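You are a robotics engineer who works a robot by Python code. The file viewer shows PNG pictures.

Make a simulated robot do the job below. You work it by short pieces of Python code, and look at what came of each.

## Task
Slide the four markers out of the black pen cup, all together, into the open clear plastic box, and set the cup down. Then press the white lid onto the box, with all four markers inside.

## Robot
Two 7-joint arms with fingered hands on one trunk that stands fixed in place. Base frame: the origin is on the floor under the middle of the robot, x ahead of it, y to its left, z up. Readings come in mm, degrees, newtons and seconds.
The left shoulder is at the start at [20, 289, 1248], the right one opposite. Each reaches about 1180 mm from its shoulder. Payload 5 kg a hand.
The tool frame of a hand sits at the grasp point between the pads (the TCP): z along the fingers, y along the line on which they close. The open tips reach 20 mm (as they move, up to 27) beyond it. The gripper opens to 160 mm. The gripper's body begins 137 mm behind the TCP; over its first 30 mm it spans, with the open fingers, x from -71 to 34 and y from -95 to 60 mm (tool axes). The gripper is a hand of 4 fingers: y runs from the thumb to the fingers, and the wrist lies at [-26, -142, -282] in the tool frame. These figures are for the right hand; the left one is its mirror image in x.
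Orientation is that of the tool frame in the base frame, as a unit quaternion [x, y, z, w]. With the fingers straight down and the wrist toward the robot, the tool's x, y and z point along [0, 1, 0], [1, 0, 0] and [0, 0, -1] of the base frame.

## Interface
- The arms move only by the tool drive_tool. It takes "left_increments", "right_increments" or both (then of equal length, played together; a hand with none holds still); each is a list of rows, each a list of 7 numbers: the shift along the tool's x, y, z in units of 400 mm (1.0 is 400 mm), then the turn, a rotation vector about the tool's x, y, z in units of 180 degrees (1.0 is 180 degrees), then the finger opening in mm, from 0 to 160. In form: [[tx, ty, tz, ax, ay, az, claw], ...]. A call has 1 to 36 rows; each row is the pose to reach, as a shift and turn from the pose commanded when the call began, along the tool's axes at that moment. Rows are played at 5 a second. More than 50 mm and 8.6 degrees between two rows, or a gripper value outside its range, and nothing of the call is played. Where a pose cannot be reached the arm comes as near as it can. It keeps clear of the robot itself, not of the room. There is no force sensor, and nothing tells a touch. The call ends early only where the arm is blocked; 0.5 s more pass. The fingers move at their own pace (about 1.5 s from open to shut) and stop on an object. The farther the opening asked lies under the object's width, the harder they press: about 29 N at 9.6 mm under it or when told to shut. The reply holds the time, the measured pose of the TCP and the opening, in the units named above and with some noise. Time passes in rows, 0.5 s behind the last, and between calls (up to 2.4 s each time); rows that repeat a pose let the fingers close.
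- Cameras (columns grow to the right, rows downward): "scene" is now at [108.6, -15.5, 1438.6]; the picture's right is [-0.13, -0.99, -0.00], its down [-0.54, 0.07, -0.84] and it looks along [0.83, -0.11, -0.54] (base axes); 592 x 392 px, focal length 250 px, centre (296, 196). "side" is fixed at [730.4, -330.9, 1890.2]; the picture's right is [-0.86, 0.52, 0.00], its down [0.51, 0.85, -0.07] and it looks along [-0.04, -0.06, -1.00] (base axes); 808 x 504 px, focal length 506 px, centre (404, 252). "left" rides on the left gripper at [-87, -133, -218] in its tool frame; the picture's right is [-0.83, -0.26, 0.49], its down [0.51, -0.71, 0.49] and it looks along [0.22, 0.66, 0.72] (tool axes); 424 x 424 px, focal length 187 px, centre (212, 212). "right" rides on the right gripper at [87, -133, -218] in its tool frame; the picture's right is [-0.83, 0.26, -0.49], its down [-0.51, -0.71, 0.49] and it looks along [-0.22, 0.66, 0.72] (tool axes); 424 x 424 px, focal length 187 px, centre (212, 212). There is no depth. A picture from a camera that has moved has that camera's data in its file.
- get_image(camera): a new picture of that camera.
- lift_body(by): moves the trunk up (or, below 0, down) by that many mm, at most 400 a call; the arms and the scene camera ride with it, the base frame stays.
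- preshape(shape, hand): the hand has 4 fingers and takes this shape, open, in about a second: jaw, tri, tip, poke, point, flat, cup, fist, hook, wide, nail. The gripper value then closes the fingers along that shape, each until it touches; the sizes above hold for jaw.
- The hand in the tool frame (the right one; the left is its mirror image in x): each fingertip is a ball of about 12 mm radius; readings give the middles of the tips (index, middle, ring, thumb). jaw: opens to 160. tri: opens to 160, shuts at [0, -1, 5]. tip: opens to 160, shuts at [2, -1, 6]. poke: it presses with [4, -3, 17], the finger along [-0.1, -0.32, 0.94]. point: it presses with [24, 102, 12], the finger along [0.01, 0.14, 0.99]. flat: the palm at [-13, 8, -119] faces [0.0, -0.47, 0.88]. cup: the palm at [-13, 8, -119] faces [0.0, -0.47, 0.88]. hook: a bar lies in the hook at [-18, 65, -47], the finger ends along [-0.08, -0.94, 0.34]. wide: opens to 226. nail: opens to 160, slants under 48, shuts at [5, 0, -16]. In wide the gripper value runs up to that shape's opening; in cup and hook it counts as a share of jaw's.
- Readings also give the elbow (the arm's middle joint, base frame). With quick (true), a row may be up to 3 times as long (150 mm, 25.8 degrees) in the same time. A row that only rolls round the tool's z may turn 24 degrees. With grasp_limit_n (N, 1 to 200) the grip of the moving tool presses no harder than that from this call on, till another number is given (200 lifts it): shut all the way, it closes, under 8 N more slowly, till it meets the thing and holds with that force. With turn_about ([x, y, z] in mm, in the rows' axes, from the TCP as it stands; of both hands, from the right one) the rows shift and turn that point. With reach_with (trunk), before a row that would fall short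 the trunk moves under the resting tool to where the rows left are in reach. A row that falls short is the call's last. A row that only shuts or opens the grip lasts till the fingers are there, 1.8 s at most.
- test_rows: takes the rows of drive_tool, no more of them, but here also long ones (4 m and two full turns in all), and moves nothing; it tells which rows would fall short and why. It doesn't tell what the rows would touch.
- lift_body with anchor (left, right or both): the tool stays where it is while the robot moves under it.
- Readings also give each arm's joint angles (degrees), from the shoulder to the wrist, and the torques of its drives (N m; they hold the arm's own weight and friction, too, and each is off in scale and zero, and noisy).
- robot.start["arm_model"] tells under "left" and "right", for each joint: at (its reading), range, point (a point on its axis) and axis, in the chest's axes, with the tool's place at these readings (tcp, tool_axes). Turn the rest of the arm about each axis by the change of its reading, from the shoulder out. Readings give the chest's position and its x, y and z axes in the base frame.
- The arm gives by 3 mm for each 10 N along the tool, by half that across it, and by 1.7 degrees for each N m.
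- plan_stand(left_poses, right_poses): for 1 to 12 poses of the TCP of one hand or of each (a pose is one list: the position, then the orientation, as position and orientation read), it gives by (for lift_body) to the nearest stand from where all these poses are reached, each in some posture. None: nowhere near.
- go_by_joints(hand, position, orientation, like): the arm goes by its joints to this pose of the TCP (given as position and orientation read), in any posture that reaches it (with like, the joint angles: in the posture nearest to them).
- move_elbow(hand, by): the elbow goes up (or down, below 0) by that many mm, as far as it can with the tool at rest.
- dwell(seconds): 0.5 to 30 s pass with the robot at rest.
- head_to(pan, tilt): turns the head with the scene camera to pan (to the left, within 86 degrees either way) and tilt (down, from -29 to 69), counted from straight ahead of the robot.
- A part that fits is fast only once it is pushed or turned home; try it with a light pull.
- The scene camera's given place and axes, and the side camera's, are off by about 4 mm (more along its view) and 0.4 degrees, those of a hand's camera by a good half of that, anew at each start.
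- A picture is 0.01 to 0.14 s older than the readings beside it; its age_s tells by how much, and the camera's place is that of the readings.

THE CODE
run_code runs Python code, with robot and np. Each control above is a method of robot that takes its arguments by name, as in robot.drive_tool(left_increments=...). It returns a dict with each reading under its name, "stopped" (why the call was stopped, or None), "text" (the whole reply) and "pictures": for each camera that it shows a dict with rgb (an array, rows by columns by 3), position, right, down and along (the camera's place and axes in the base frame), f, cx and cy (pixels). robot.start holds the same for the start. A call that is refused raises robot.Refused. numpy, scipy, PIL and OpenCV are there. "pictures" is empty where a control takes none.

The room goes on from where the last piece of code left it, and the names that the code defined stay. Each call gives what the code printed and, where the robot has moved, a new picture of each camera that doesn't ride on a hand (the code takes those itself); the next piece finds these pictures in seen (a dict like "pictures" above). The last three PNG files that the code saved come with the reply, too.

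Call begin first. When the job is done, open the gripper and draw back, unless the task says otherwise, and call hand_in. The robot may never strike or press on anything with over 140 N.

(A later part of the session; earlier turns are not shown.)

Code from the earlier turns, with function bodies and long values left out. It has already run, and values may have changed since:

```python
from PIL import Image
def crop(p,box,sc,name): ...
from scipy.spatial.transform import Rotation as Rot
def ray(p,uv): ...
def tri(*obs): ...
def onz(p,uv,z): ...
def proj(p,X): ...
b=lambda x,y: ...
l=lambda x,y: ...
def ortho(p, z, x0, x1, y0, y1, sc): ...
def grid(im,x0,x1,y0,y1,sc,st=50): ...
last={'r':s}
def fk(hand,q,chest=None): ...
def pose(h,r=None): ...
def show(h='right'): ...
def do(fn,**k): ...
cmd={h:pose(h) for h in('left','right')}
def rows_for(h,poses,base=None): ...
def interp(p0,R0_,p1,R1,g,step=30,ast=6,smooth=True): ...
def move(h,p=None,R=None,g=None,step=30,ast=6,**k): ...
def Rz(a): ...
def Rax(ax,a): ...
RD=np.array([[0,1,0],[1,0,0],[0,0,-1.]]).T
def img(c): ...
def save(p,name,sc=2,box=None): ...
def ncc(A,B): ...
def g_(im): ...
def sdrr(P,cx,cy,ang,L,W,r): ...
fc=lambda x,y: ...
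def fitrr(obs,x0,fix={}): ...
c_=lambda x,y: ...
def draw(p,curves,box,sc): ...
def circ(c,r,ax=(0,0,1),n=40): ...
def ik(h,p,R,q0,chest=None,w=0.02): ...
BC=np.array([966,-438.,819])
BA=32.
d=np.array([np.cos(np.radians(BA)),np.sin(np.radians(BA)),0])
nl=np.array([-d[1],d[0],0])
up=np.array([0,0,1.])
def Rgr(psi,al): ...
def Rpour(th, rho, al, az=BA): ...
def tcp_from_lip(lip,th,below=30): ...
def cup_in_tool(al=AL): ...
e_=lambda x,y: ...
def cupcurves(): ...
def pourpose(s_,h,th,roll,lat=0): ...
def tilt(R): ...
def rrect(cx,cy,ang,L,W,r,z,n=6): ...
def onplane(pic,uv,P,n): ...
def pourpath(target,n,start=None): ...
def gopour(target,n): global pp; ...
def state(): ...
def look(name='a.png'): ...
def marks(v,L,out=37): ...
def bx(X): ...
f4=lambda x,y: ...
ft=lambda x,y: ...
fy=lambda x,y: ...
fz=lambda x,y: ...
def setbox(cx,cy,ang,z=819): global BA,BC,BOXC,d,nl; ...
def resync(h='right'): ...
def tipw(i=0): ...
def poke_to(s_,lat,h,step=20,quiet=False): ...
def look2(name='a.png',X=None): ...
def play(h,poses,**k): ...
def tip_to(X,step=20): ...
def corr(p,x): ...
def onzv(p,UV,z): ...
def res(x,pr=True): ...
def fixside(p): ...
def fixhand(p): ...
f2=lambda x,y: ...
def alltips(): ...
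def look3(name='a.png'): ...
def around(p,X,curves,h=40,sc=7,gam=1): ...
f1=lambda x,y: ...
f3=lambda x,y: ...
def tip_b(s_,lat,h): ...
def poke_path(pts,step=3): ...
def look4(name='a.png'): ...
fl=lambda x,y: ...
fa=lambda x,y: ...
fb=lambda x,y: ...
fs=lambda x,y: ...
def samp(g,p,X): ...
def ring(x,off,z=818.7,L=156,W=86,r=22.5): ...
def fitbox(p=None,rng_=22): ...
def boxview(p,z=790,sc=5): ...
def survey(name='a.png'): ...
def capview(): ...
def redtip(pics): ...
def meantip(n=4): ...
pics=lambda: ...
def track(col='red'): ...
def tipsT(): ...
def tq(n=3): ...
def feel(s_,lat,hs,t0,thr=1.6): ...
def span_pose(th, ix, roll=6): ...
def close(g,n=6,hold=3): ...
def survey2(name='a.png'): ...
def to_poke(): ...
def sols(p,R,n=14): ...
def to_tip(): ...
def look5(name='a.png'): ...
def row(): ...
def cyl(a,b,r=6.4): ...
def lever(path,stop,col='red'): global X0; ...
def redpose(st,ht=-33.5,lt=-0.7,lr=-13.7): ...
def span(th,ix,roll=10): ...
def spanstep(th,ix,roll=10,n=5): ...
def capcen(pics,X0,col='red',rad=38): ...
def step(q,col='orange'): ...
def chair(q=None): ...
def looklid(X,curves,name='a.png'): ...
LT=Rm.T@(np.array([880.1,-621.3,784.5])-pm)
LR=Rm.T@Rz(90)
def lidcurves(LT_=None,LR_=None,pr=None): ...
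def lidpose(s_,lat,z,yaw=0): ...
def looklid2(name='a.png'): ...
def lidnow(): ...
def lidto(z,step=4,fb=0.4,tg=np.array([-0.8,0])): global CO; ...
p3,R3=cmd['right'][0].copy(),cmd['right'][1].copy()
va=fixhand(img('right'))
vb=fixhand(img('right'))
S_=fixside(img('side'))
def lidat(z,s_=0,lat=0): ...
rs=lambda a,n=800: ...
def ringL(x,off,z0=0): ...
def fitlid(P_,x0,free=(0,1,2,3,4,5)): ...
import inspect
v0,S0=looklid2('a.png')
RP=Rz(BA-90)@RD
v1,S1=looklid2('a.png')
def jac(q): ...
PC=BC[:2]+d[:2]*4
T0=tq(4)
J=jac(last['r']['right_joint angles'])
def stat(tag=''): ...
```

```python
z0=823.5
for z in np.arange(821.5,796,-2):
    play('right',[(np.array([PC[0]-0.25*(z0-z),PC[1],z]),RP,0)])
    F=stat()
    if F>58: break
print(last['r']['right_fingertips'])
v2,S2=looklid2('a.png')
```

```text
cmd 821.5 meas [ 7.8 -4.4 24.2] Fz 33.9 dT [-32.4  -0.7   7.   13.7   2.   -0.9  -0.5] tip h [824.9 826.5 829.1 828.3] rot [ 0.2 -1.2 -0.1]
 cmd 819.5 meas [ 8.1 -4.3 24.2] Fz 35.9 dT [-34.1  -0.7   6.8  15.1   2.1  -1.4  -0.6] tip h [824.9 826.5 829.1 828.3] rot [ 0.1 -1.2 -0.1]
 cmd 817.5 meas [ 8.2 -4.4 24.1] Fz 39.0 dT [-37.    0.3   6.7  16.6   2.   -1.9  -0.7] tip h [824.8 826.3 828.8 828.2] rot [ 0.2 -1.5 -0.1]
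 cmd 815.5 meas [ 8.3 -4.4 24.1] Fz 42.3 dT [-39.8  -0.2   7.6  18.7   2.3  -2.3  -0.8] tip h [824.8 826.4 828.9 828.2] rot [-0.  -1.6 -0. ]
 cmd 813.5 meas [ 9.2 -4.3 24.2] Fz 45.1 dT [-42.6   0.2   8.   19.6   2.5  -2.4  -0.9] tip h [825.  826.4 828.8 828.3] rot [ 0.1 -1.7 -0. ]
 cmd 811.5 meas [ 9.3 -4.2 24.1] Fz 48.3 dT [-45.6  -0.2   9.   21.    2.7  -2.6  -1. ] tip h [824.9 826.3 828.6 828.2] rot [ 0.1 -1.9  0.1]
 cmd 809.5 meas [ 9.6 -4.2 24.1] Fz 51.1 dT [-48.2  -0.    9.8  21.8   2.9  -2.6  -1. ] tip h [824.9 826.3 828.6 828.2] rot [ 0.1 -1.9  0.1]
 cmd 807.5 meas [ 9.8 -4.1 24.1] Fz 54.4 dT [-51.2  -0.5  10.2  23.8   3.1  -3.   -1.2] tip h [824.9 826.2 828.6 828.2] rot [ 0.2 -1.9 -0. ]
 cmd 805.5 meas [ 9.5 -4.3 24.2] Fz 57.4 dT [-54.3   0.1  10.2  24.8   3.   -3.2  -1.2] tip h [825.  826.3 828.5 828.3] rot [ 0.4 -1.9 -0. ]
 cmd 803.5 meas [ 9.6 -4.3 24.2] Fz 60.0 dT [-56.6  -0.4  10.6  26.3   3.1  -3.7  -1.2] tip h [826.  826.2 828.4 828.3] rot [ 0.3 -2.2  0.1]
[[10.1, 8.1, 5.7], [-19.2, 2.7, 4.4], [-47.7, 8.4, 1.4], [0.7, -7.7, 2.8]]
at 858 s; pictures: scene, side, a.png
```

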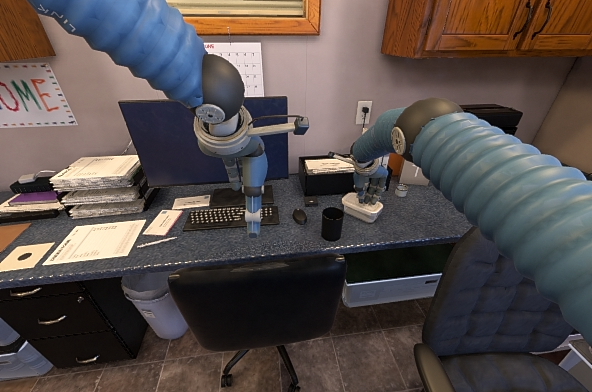

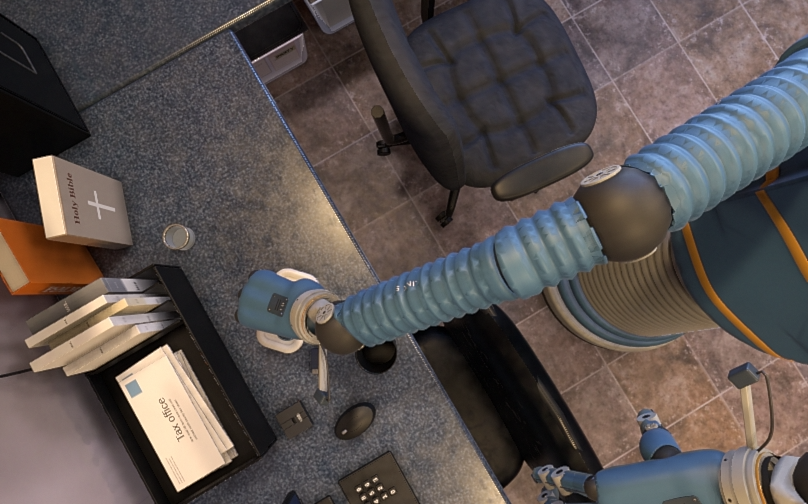

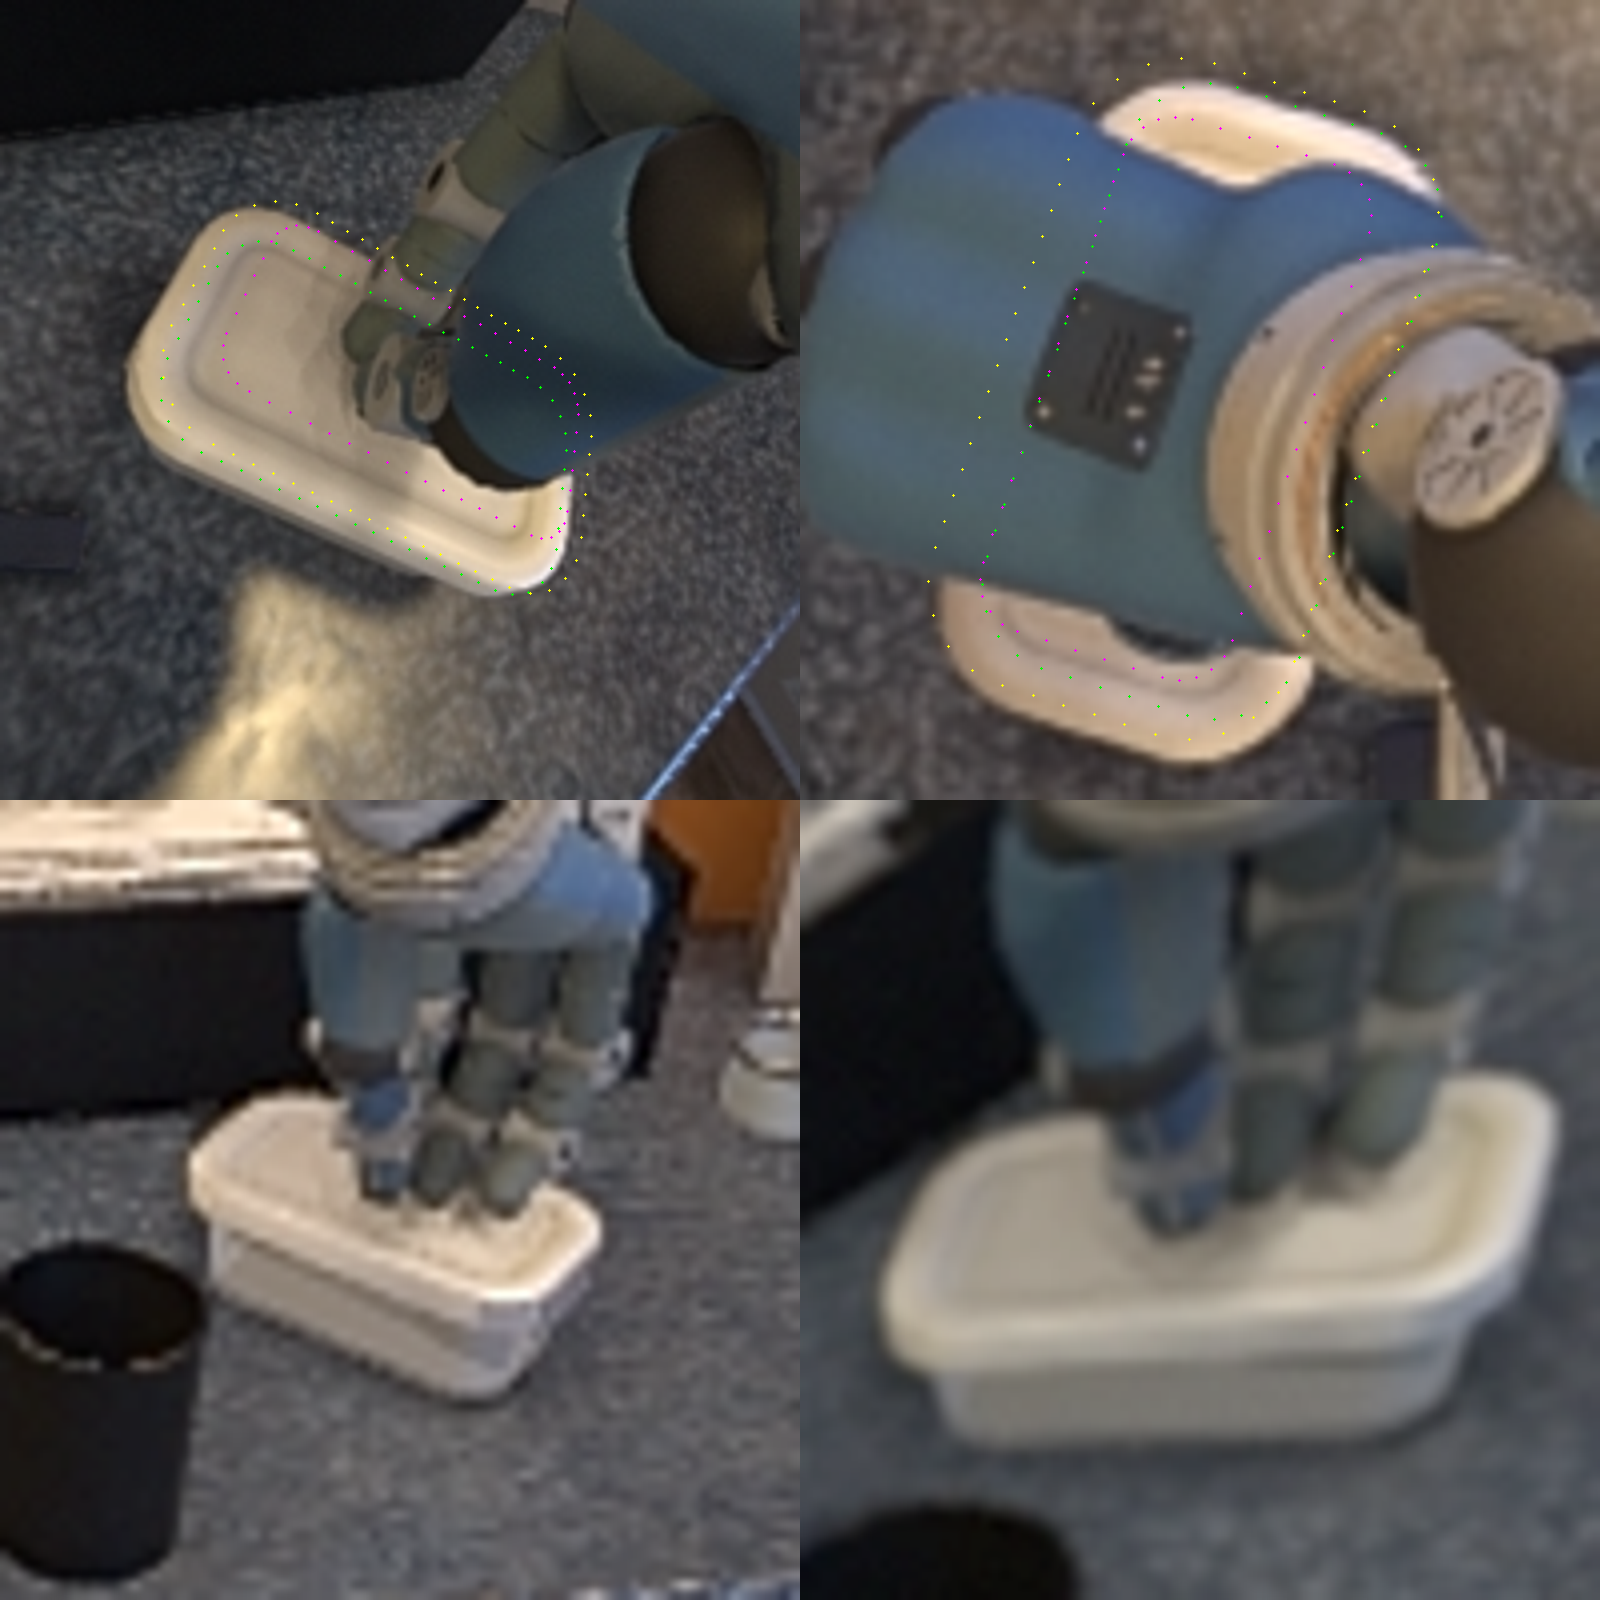

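```python
pm=pose('right')[0]
pc=cmd['right'][0].copy()
tgt=np.array([pm[0]-1,pm[1],844])
play('right',[(pc+(tgt-pc)*t,RP,0) for t in np.linspace(0,1,15)[1:]])
stat()
move('right',tgt+[0,0,10],step=3);stat()
move('right',p3,R3,step=20)
va2,_=looklid2('b.png')
move('right',[880,-600,980],Rz(-10)@Rax([0,-1,0],10)@RD,step=25,ast=5)
vb2,S2=looklid2('a.png')
print(fitlid([va,vb,S_],[0,0,823,0,0,0]))
print(fitlid([va2,vb2,S2],[4,-3,823,0,0,0]))
print(fitlid([v0,v1,S0],[0,0,823,0,0,0]))
```

```text
cmd 844.0 meas [ 8.4 -4.  25.8] Fz 2.7 dT [-2.3  0.8 -0.1  1.7  0.  -0.3 -0.1] tip h [827.  828.4 831.4 830. ] rot [-0.1 -0.  -0.1]
err [ 0.7 -0.4 -0.5] [-0.148  0.066 -0.107]
 cmd 854.0 meas [ 9.3 -4.6 35. ] Fz -0.4 dT [ 0.6 -0.   0.5 -0.   0.   0.1 -0. ] tip h [836.2 837.7 840.7 839.2] rot [-0.1  0.1 -0.1]
err [-0.406  0.336 -1.4  ] [-0.376 -0.081 -0.026]
err [ 2.7 -1.2  0. ] [ 0.154  0.128 -0.009]
(array([ -0.02,  -0.44, 823.51,  -0.12,   1.94,  -0.17]), np.float64(51.8))
(array([  5.42,  -3.33, 823.59,   0.29,   2.28,  -0.43]), np.float64(57.8))
(array([ -0.14,  -0.38, 823.91,  -0.1 ,   3.18,   0.25]), np.float64(55.2))
at 870 s; pictures: scene, side, b.png, a.png
```

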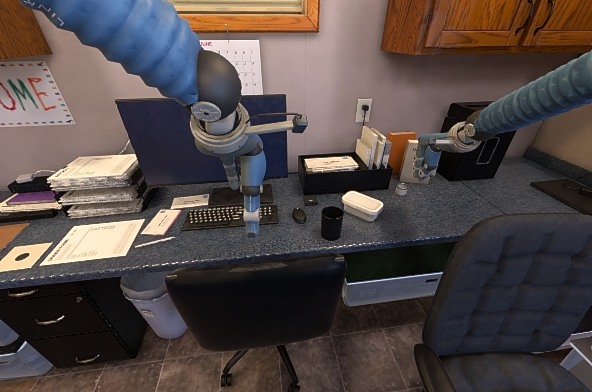

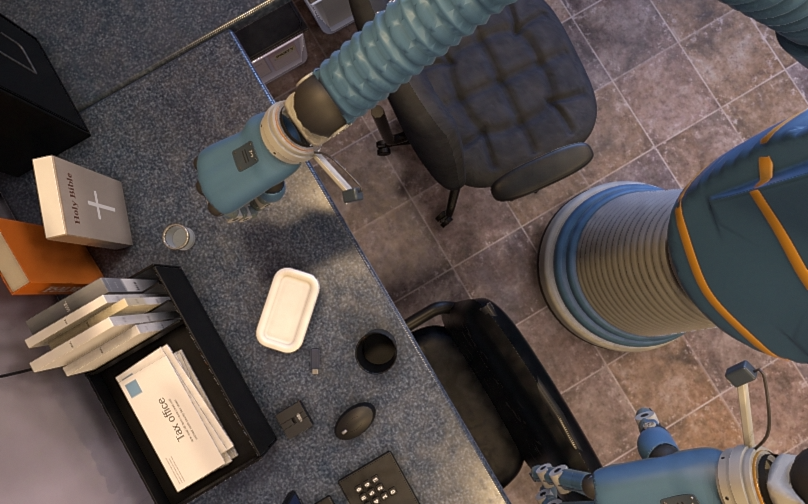

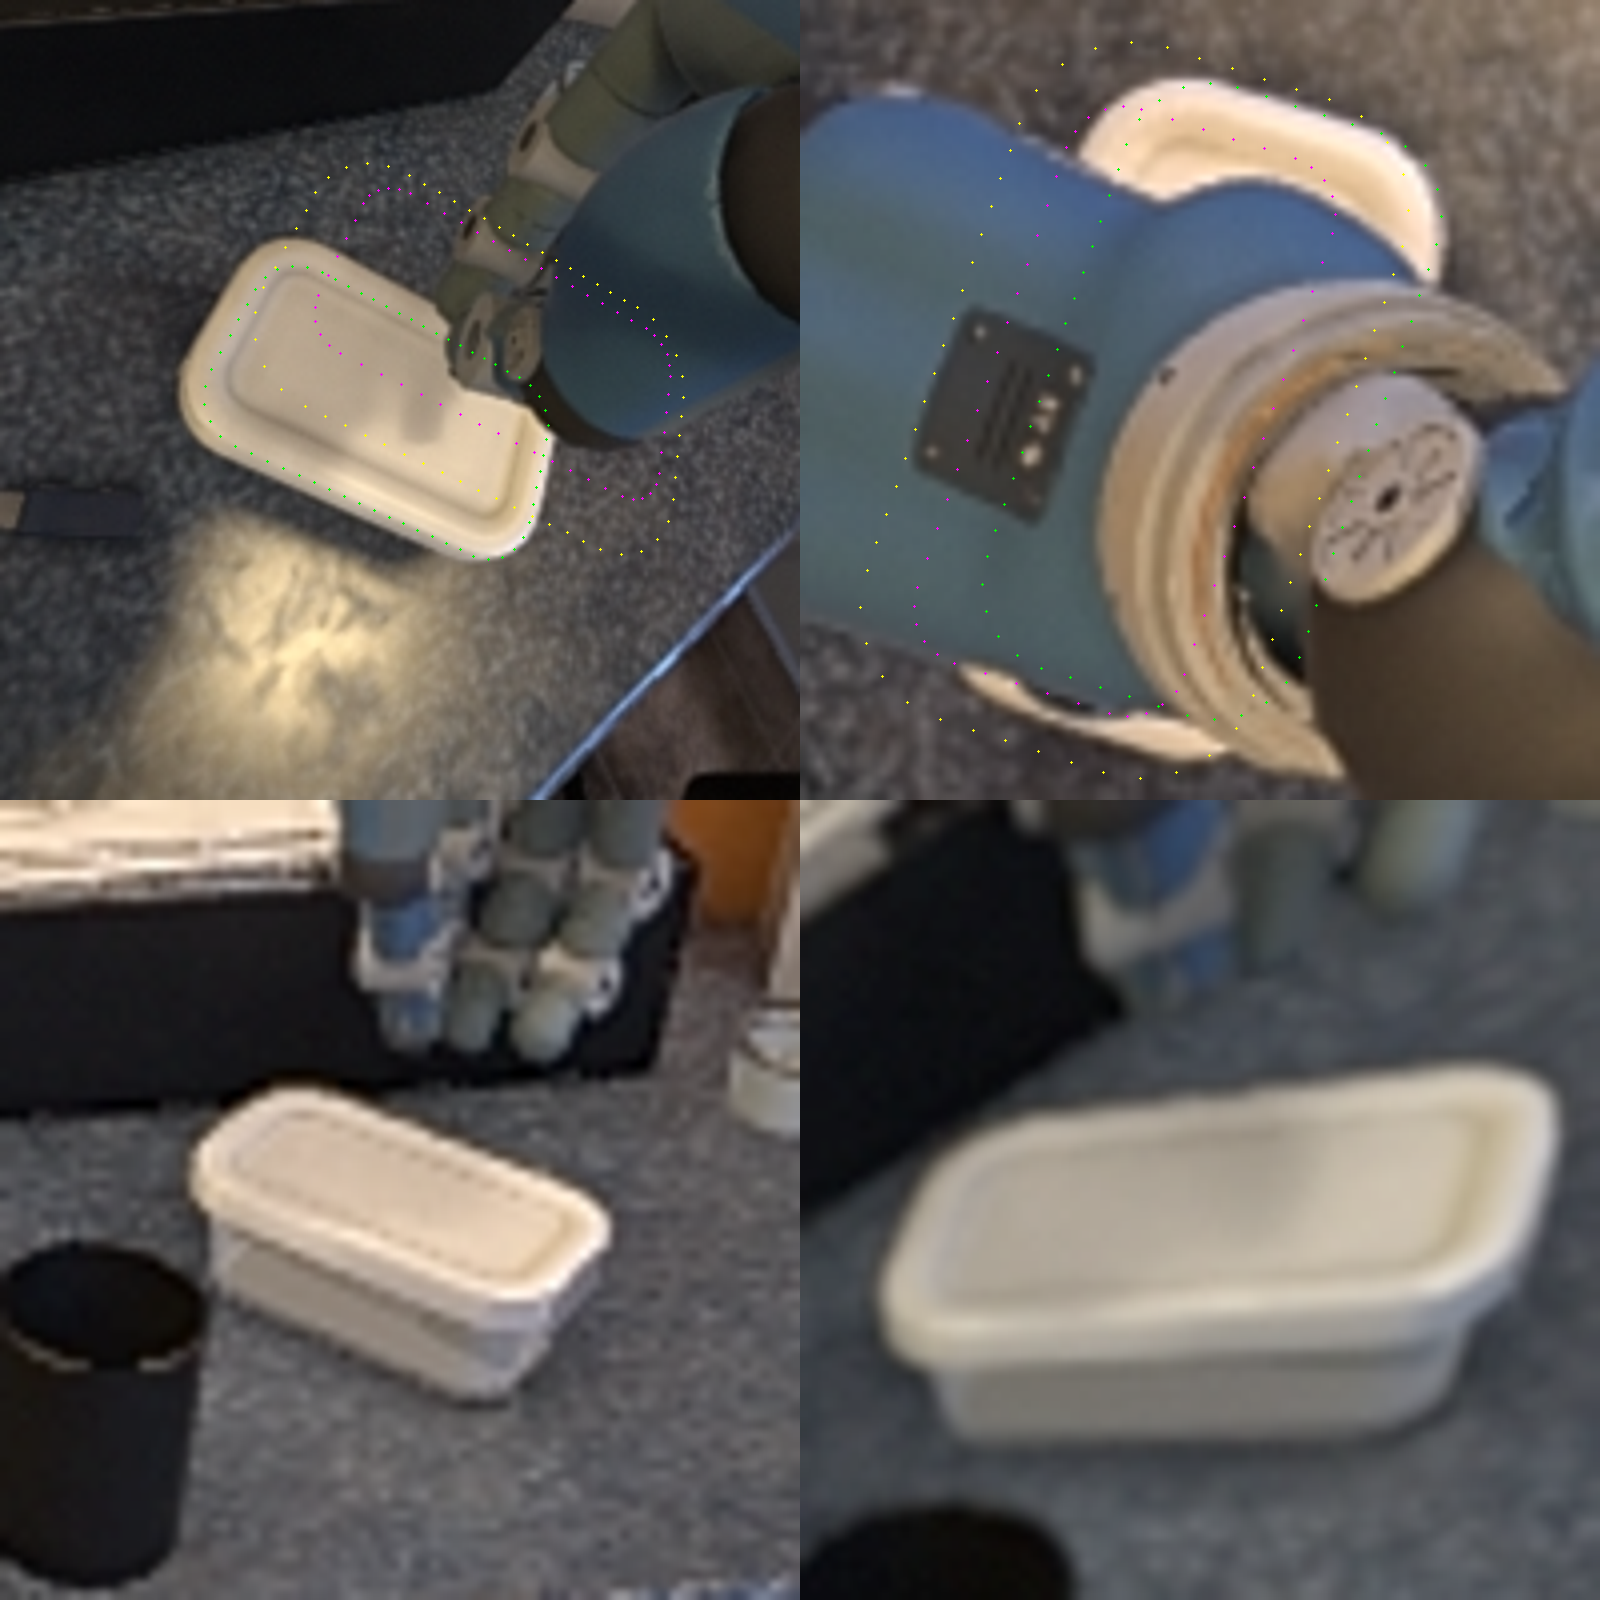

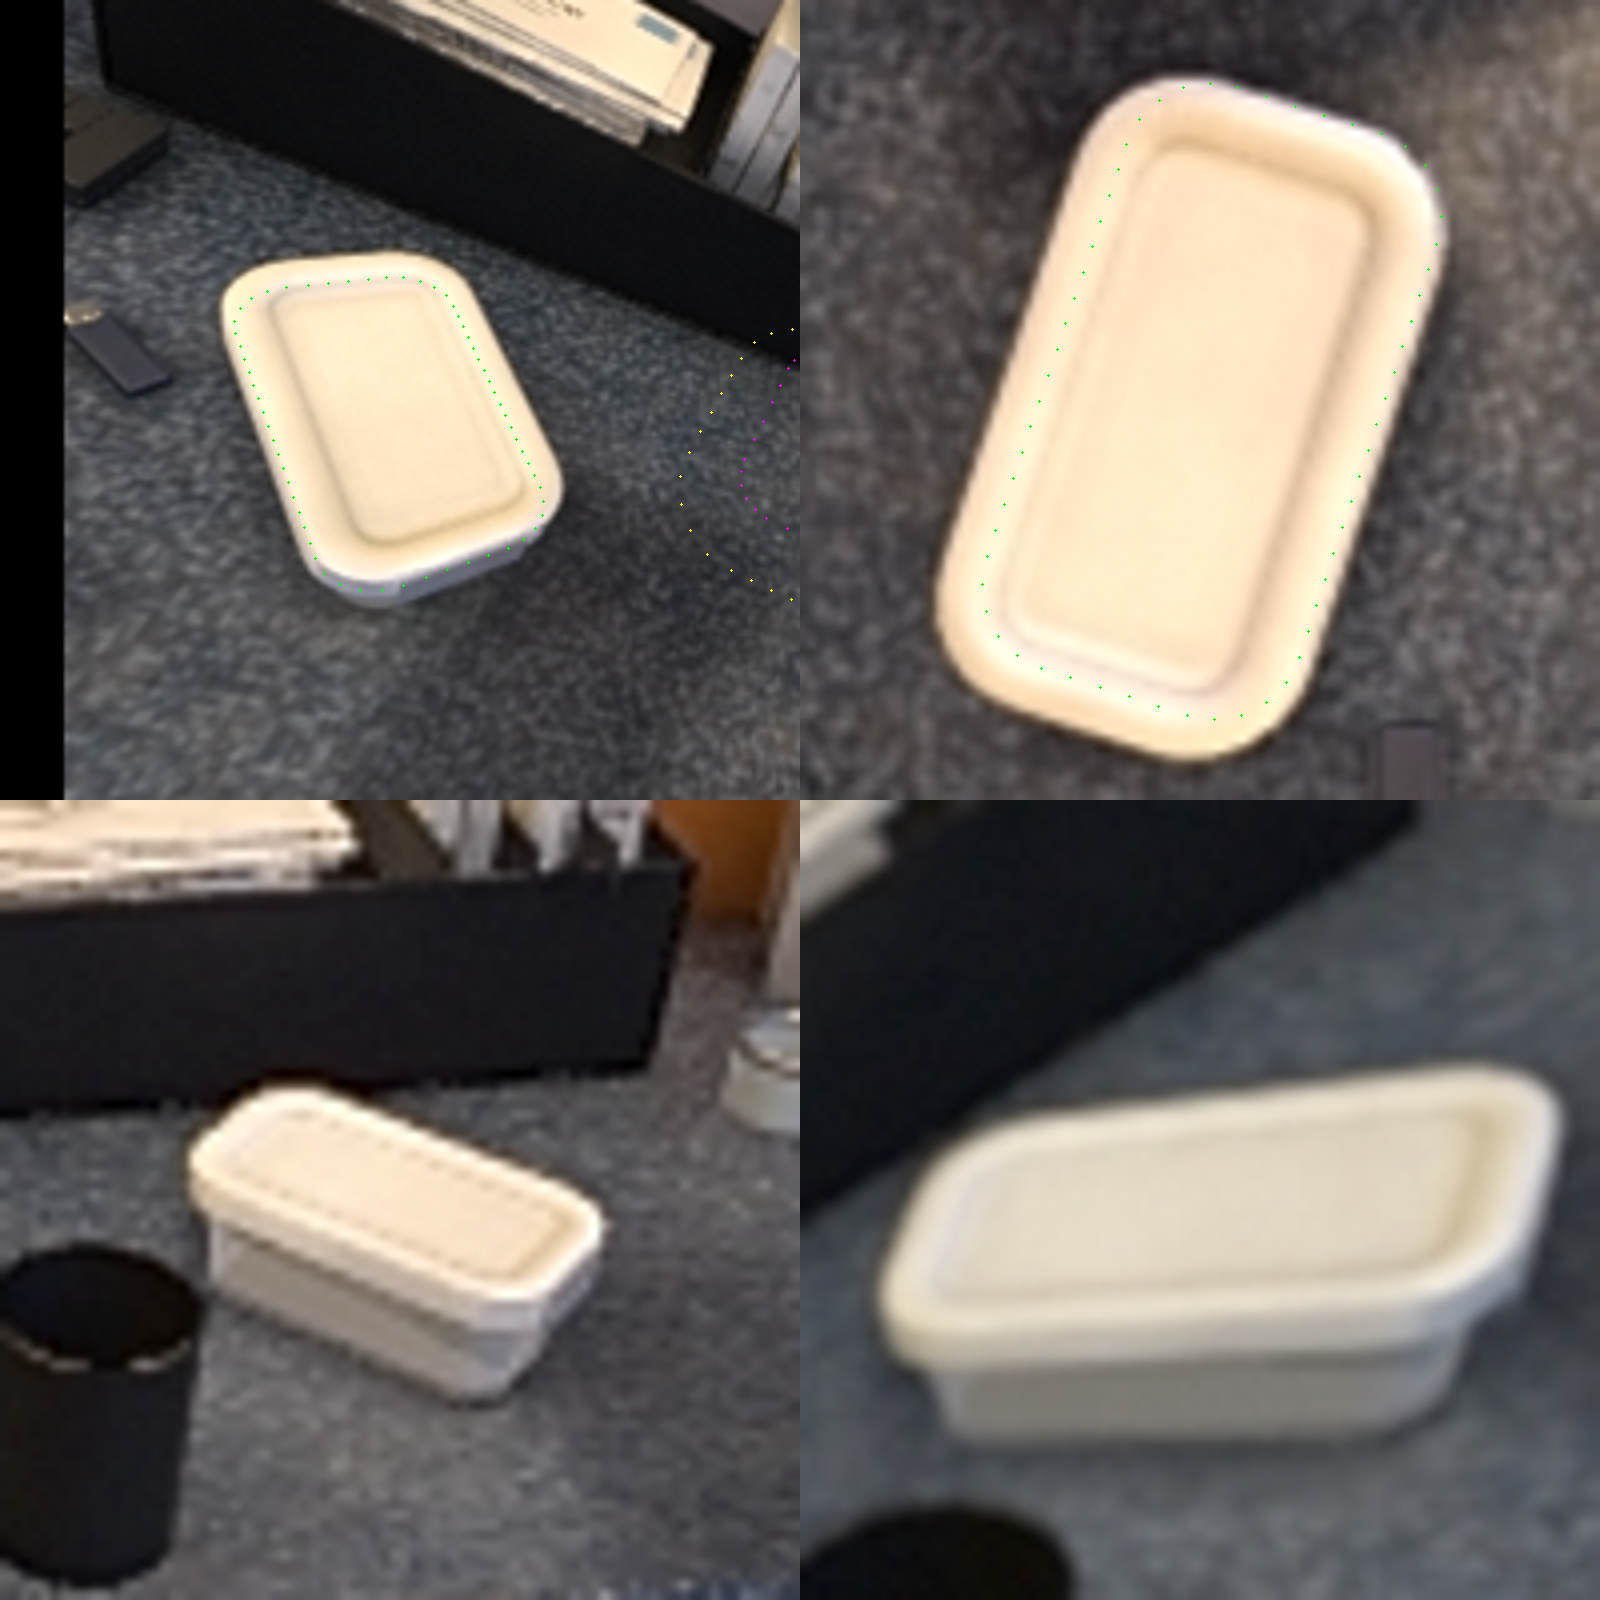

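```python
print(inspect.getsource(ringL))
BC_old=BC.copy();BC=BC+d*5.4+nl*(-2.9);print(BC)
RQ=RP@Rax([0,1,0],-5)
tt=np.array(last['r']['right_fingertips']);print((RQ@tt.T).T)
if (RQ@tt[2])[2]<(RP@tt[2])[2]: RQ=RP@Rax([0,1,0],5)
print((RQ@tt.T).T)
def tcp_for(s_,lat,ztip):  # index tip bottom at ztip
    return np.r_[(BC+d*s_+nl*lat)[:2],ztip+12]-RQ@np.array([10.2,8,5.8])
move('right',tcp_for(0,0,900),RQ,step=25,ast=5)
print(last['r']['right_joint angles'],last['r']['right_elbow'],chair())
def probe(s_,lat,Fmax=25):
    global T0,J
    move('right',tcp_for(s_,lat,845),RQ,step=15)
    move('right',tcp_for(s_,lat,833),RQ,step=4)
    T0=tq(3);J=jac(last['r']['right_joint angles'])
    out=[]
    for z in [829,826,823,820,817,813,809,805]:
        play('right',[(tcp_for(s_,lat,z)+[-0.25*max(0,826-z),0,0],RQ,0)])
        T=tq(2);F=-(J[:,2]@(T-T0))/(J[:,2]@J[:,2]);t=alltips()
        out.append((z,round(F,1),round(t[0][2]-12,1)))
        if F>Fmax: break
    print((s_,lat),bx(t[0]),[tuple(map(float,o)) for o in out])
    pc=cmd['right'][0].copy();tgt=tcp_for(s_,lat,828)
    play('right',[(pc+(tgt-pc)*t,RQ,0) for t in np.linspace(0,1,8)[1:]])
    move('right',tcp_for(s_,lat,845),RQ,step=6)
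probe(48,19);probe(48,-19)
v2,S2=looklid2('a.png')
```

```text
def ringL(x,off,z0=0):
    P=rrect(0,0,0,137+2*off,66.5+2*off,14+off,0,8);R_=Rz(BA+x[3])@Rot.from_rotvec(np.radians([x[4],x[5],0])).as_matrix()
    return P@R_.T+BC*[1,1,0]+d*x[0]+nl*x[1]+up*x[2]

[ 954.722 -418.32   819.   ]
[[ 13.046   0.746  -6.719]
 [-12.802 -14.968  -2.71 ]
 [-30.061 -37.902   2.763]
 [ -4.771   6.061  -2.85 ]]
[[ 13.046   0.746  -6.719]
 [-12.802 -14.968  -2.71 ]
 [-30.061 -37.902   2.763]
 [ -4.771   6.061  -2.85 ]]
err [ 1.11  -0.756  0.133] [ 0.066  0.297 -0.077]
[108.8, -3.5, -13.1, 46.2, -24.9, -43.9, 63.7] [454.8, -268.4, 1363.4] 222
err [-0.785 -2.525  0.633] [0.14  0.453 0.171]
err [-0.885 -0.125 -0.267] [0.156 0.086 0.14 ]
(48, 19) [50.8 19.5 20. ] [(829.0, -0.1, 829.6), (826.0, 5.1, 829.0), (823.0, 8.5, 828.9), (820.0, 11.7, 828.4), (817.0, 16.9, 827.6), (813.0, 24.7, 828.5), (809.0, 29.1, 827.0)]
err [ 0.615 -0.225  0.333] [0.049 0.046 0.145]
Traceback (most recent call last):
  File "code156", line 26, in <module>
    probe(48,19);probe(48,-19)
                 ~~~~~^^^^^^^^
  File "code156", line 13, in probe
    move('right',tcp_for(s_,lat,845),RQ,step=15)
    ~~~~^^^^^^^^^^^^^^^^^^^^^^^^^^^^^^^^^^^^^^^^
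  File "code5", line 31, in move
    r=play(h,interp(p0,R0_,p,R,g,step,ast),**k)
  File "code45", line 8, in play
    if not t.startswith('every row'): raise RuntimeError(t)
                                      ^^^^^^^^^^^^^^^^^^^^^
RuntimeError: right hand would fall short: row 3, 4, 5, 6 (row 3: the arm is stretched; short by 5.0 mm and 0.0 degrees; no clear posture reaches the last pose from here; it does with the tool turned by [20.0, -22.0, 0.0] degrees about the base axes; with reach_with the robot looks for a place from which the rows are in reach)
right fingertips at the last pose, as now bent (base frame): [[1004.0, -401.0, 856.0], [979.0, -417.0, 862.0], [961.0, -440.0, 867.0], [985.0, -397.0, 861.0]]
at 892 s; pictures: scene, side
```

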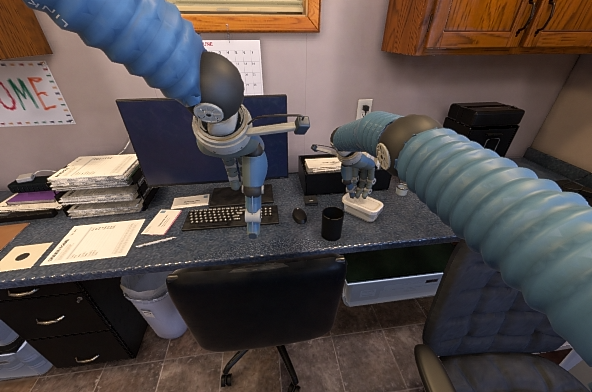

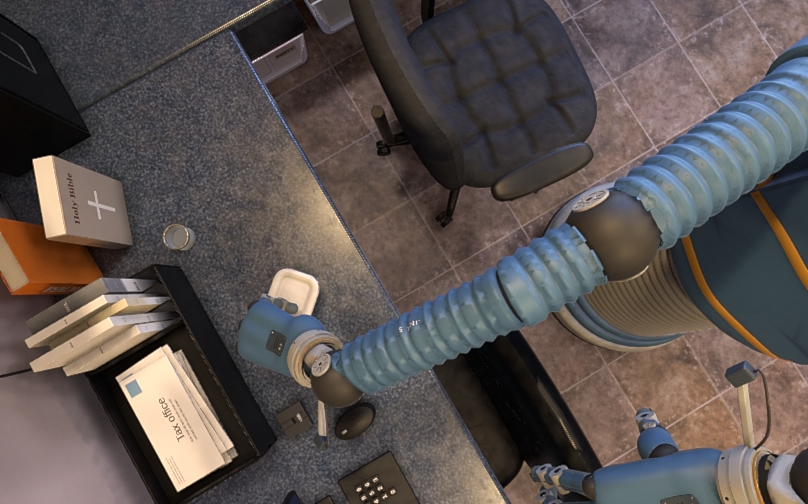

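```python
move('right',tcp_for(0,0,905),RQ,step=20)
move('right',[p3[0]+BC[0]-BC_old[0],p3[1]+BC[1]-BC_old[1],925],R3,g=128,step=20)
print(lidat(823.5))
print(last['r']['right_joint angles'],last['r']['right_elbow'],chair(),last['r']['right_fingertips'])
v2,S2=looklid2('a.png')
print(fitlid([v2],[0,0,823.5,0,2,0],free=(0,1,3)))
```

```text
err [0.21  0.144 1.133] [0.049 0.046 0.145]
err [-0.37  -0.679 -0.8  ] [ 0.093 -0.026 -0.281]
[(array([[1003.95 , -347.236,  813.   ],
       [ 997.182, -341.673,  813.   ],
       [ 989.027, -338.474,  813.   ],
       [ 980.282, -337.952,  813.   ],
       [ 971.804, -340.158,  813.   ],
       [ 964.422, -344.875,  813.   ],
       [ 959.186, -349.521,  813.   ],
       [ 953.95 , -354.167,  813.   ],
       [ 948.714, -358.812,  813.   ],
       [ 943.478, -363.458,  813.   ],
       [ 938.242, -368.104,  813.   ],
       [ 933.006, -372.75 ,  813.   ],
       [ 927.77 , -377.396,  813.   ],
       [ 922.534, -382.041,  813.   ],
       [ 917.298, -386.687,  813.   ],
       [ 912.061, -391.333,  813.   ],
       [ 906.825, -395.979,  813.   ],
       [ 901.589, -400.625,  813.   ],
       [ 896.353, -405.27 ,  813.   ],
       [ 891.117, -409.916,  813.   ],
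       [ 885.881, -414.562,  813.   ],
       [ 880.645, -419.208,  813.   ],
       [ 875.082, -425.976,  813.   ],
       [ 871.883, -434.131,  813.   ],
       [ 871.361, -442.876,  813.   ],
       [ 873.566, -451.354,  813.   ],
       [ 878.284, -458.735,  813.   ],
       [ 883.726, -464.869,  813.   ],
       [ 889.168, -471.003,  813.   ],
       [ 894.611, -477.136,  813.   ],
       [ 900.053, -483.27 ,  813.   ],
       [ 905.495, -489.404,  813.   ],
       [ 912.263, -494.966,  813.   ],
       [ 920.418, -498.166,  813.   ],
       [ 929.163, -498.688,  813.   ],
       [ 937.641, -496.482,  813.   ],
       [ 945.023, -491.765,  813.   ],
       [ 950.259, -487.119,  813.   ],
       [ 955.495, -482.473,  813.   ],
       [ 960.731, -477.828,  813.   ],
       [ 965.967, -473.182,  813.   ],
       [ 971.203, -468.536,  813.   ],
       [ 976.439, -463.89 ,  813.   ],
       [ 981.675, -459.244,  813.   ],
       [ 986.911, -454.599,  813.   ],
       [ 992.147, -449.953,  813.   ],
       [ 997.383, -445.307,  813.   ],
       [1002.619, -440.661,  813.   ],
       [1007.855, -436.015,  813.   ],
       [1013.092, -431.369,  813.   ],
       [1018.328, -426.724,  813.   ],
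       [1023.564, -422.078,  813.   ],
       [1028.8  , -417.432,  813.   ],
       [1034.362, -410.664,  813.   ],
       [1037.561, -402.509,  813.   ],
       [1038.084, -393.764,  813.   ],
       [1035.878, -385.286,  813.   ],
       [1031.161, -377.905,  813.   ],
       [1025.719, -371.771,  813.   ],
       [1020.276, -365.637,  813.   ],
       [1014.834, -359.503,  813.   ],
       [1009.392, -353.37 ,  813.   ]]), (255, 255, 0)), (array([[ 993.185, -358.458,  823.5  ],
       [ 989.801, -355.677,  823.5  ],
       [ 985.724, -354.077,  823.5  ],
       [ 981.351, -353.816,  823.5  ],
       [ 977.112, -354.919,  823.5  ],
       [ 973.421, -357.278,  823.5  ],
       [ 967.986, -362.1  ,  823.5  ],
       [ 962.55 , -366.923,  823.5  ],
       [ 957.115, -371.746,  823.5  ],
       [ 951.679, -376.569,  823.5  ],
       [ 946.244, -381.392,  823.5  ],
       [ 940.808, -386.214,  823.5  ],
       [ 935.373, -391.037,  823.5  ],
       [ 929.937, -395.86 ,  823.5  ],
       [ 924.502, -400.683,  823.5  ],
       [ 919.066, -405.506,  823.5  ],
       [ 913.63 , -410.328,  823.5  ],
       [ 908.195, -415.151,  823.5  ],
       [ 902.759, -419.974,  823.5  ],
       [ 897.324, -424.797,  823.5  ],
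       [ 891.888, -429.62 ,  823.5  ],
       [ 889.107, -433.003,  823.5  ],
       [ 887.507, -437.081,  823.5  ],
       [ 887.246, -441.453,  823.5  ],
       [ 888.349, -445.692,  823.5  ],
       [ 890.708, -449.383,  823.5  ],
       [ 895.818, -455.143,  823.5  ],
       [ 900.928, -460.903,  823.5  ],
       [ 906.039, -466.662,  823.5  ],
       [ 911.149, -472.422,  823.5  ],
       [ 916.26 , -478.182,  823.5  ],
       [ 919.643, -480.963,  823.5  ],
       [ 923.721, -482.563,  823.5  ],
       [ 928.093, -482.824,  823.5  ],
       [ 932.333, -481.721,  823.5  ],
       [ 936.023, -479.362,  823.5  ],
       [ 941.459, -474.539,  823.5  ],
       [ 946.894, -469.717,  823.5  ],
       [ 952.33 , -464.894,  823.5  ],
       [ 957.766, -460.071,  823.5  ],
       [ 963.201, -455.248,  823.5  ],
       [ 968.637, -450.426,  823.5  ],
       [ 974.072, -445.603,  823.5  ],
       [ 979.508, -440.78 ,  823.5  ],
       [ 984.943, -435.957,  823.5  ],
       [ 990.379, -431.134,  823.5  ],
       [ 995.814, -426.312,  823.5  ],
       [1001.25 , -421.489,  823.5  ],
       [1006.685, -416.666,  823.5  ],
       [1012.121, -411.843,  823.5  ],
       [1017.557, -407.02 ,  823.5  ],
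       [1020.338, -403.637,  823.5  ],
       [1021.937, -399.559,  823.5  ],
       [1022.199, -395.187,  823.5  ],
       [1021.096, -390.947,  823.5  ],
       [1018.737, -387.257,  823.5  ],
       [1013.627, -381.497,  823.5  ],
       [1008.516, -375.737,  823.5  ],
       [1003.406, -369.978,  823.5  ],
       [ 998.296, -364.218,  823.5  ]]), (255, 0, 255))]
[109.6, -2.0, -11.3, 46.4, -24.7, -40.5, 65.1] [452.3, -279.2, 1365.0] 220 [[10.1, 76.0, 5.8], [-19.4, 75.3, 5.7], [-48.9, 77.2, 1.4], [-0.9, -78.4, 4.2]]
(array([  1.09,   2.37, 815.5 ,  -0.79,   2.  ,   0.  ]), np.float64(2.8))
at 896 s; pictures: scene, side, a.png
```

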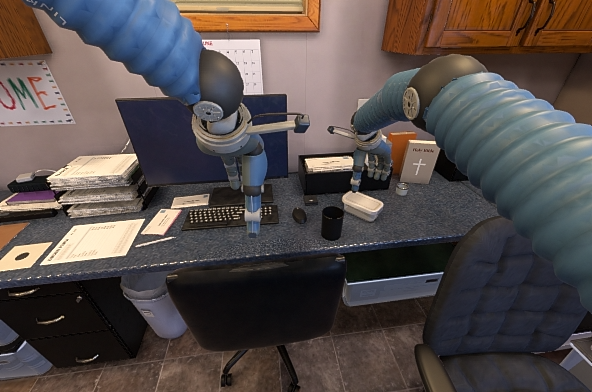

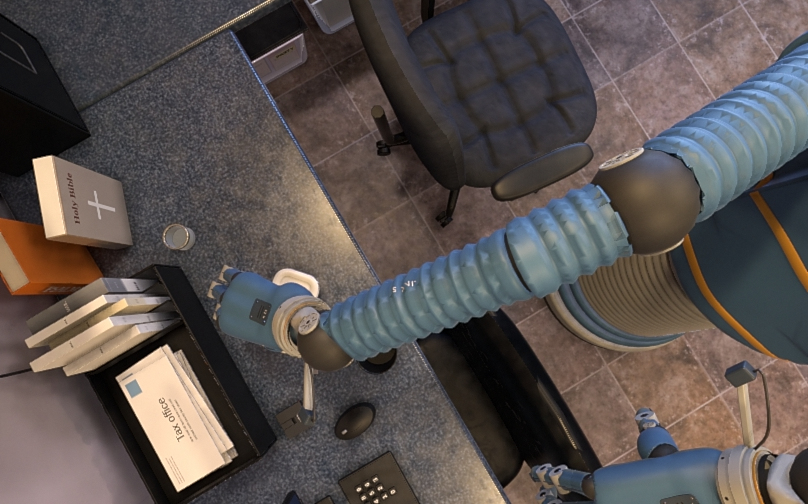

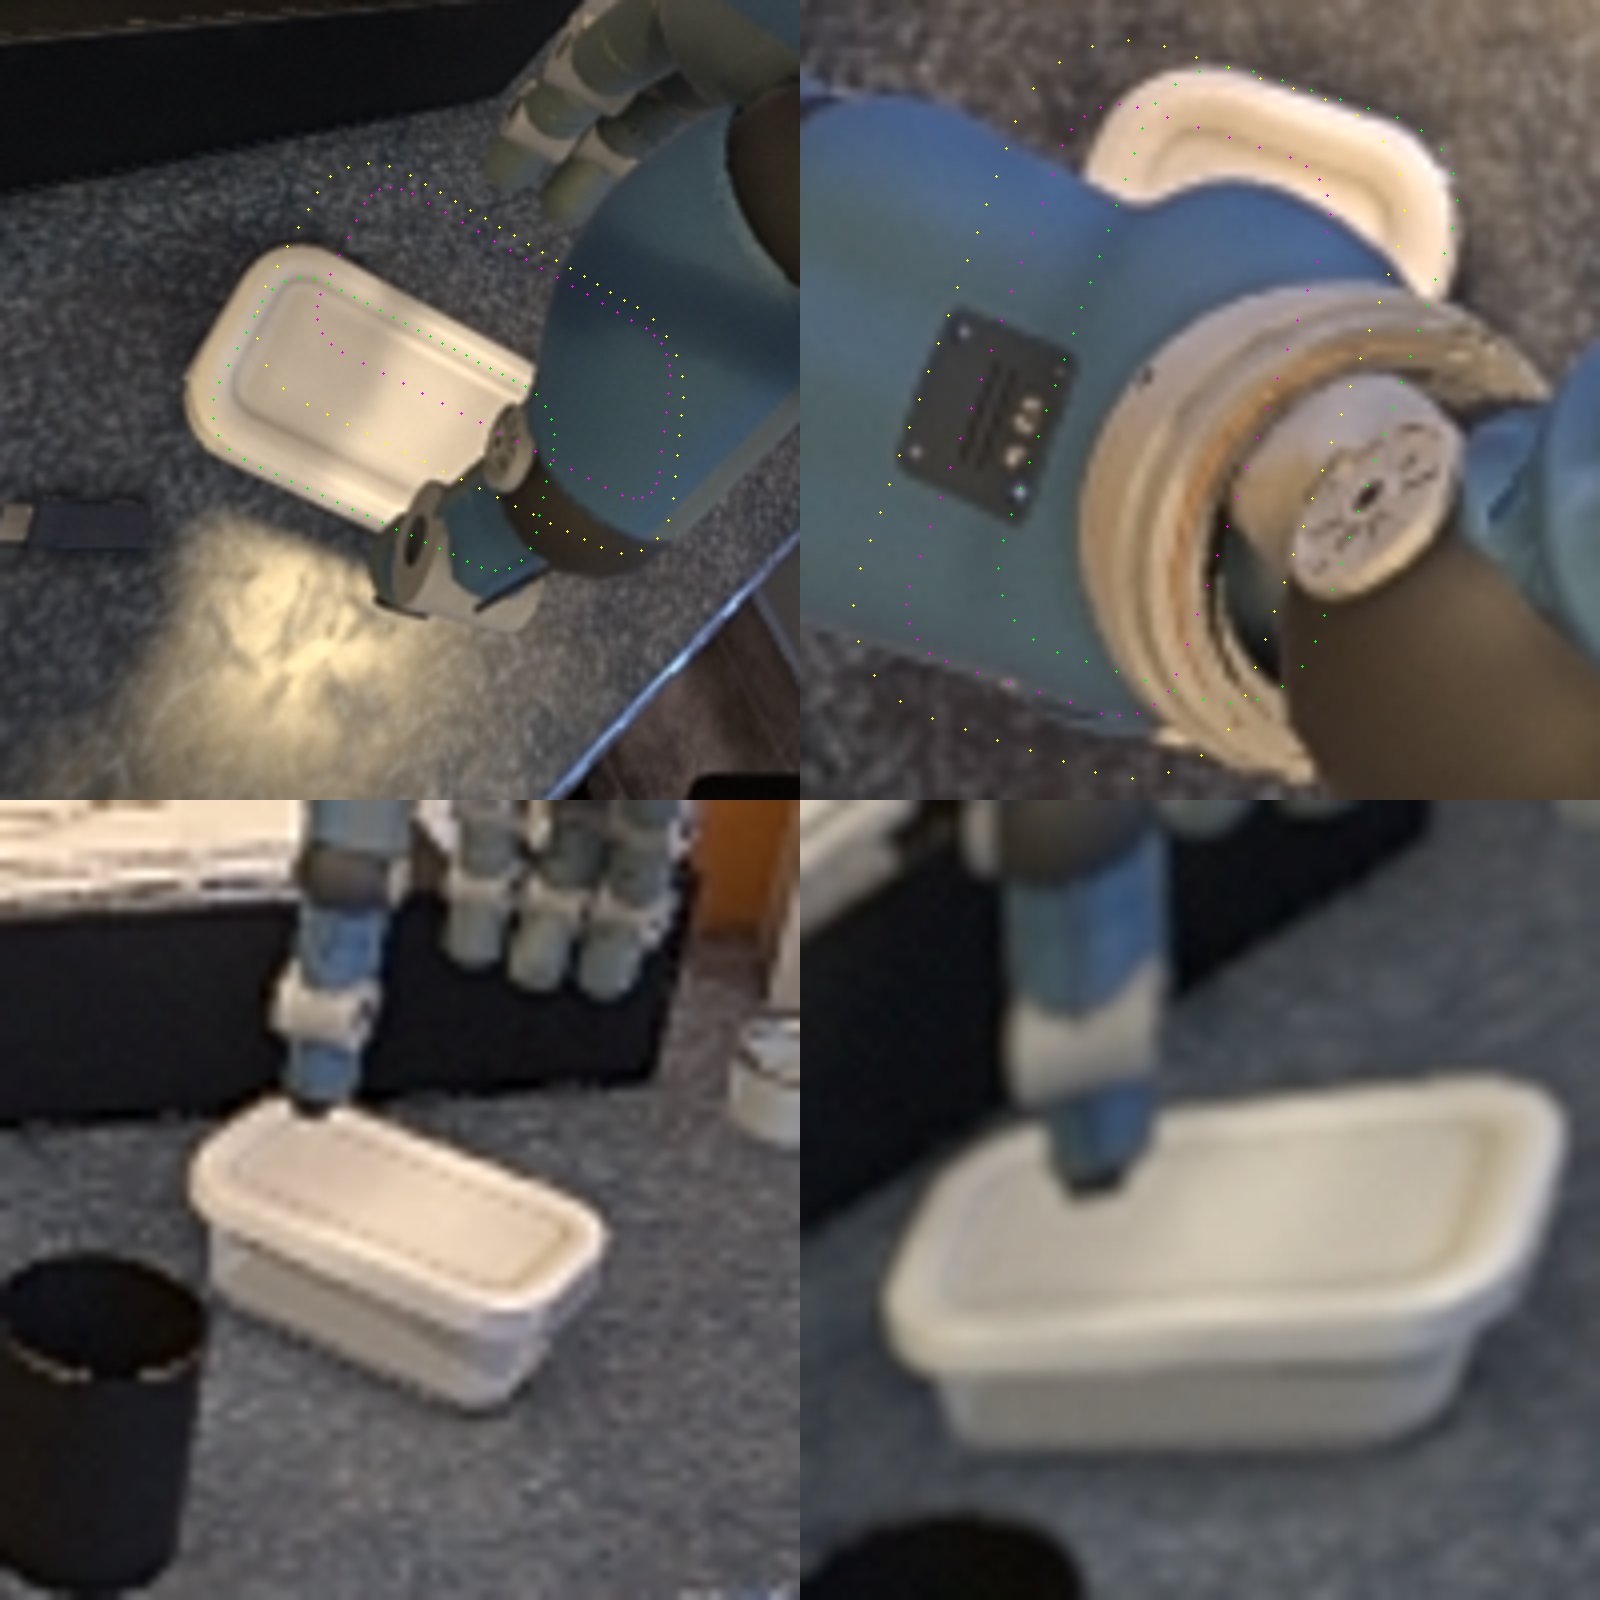

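```python
print(LT,LR)
for x0 in ([0,0,823.5,0,2,0],[2,-2,823.5,0,2,0],[2,2,823.5,0,2,0],[-2,0,823.5,0,2,0]):
    print(fitlid([v2,S2],x0))
X=BC+up*10
Image.fromarray(np.hstack([around(v2,X,lidat(823.5),75,6,1),around(S2,X,lidat(823.5),50,9,1)])).save('a.png')
```

```text
[-9.9    0.018  1.4  ] [[ 1.    -0.001 -0.   ]
 [-0.001 -1.    -0.003]
 [ 0.     0.003 -1.   ]]
(array([  1.51,  -0.41, 826.93,  -0.6 ,   2.88,   0.24]), np.float64(22.3))
(array([  1.72,  -1.52, 823.23,  -1.16,   0.45,   0.56]), np.float64(22.3))
(array([  1.8 ,   0.8 , 830.8 ,  -1.12,   4.83,   1.21]), np.float64(21.7))
(array([  1.9 ,  -0.99, 824.65,  -0.51,   1.58,  -0.55]), np.float64(22.3))
at 896 s; pictures: a.png
```

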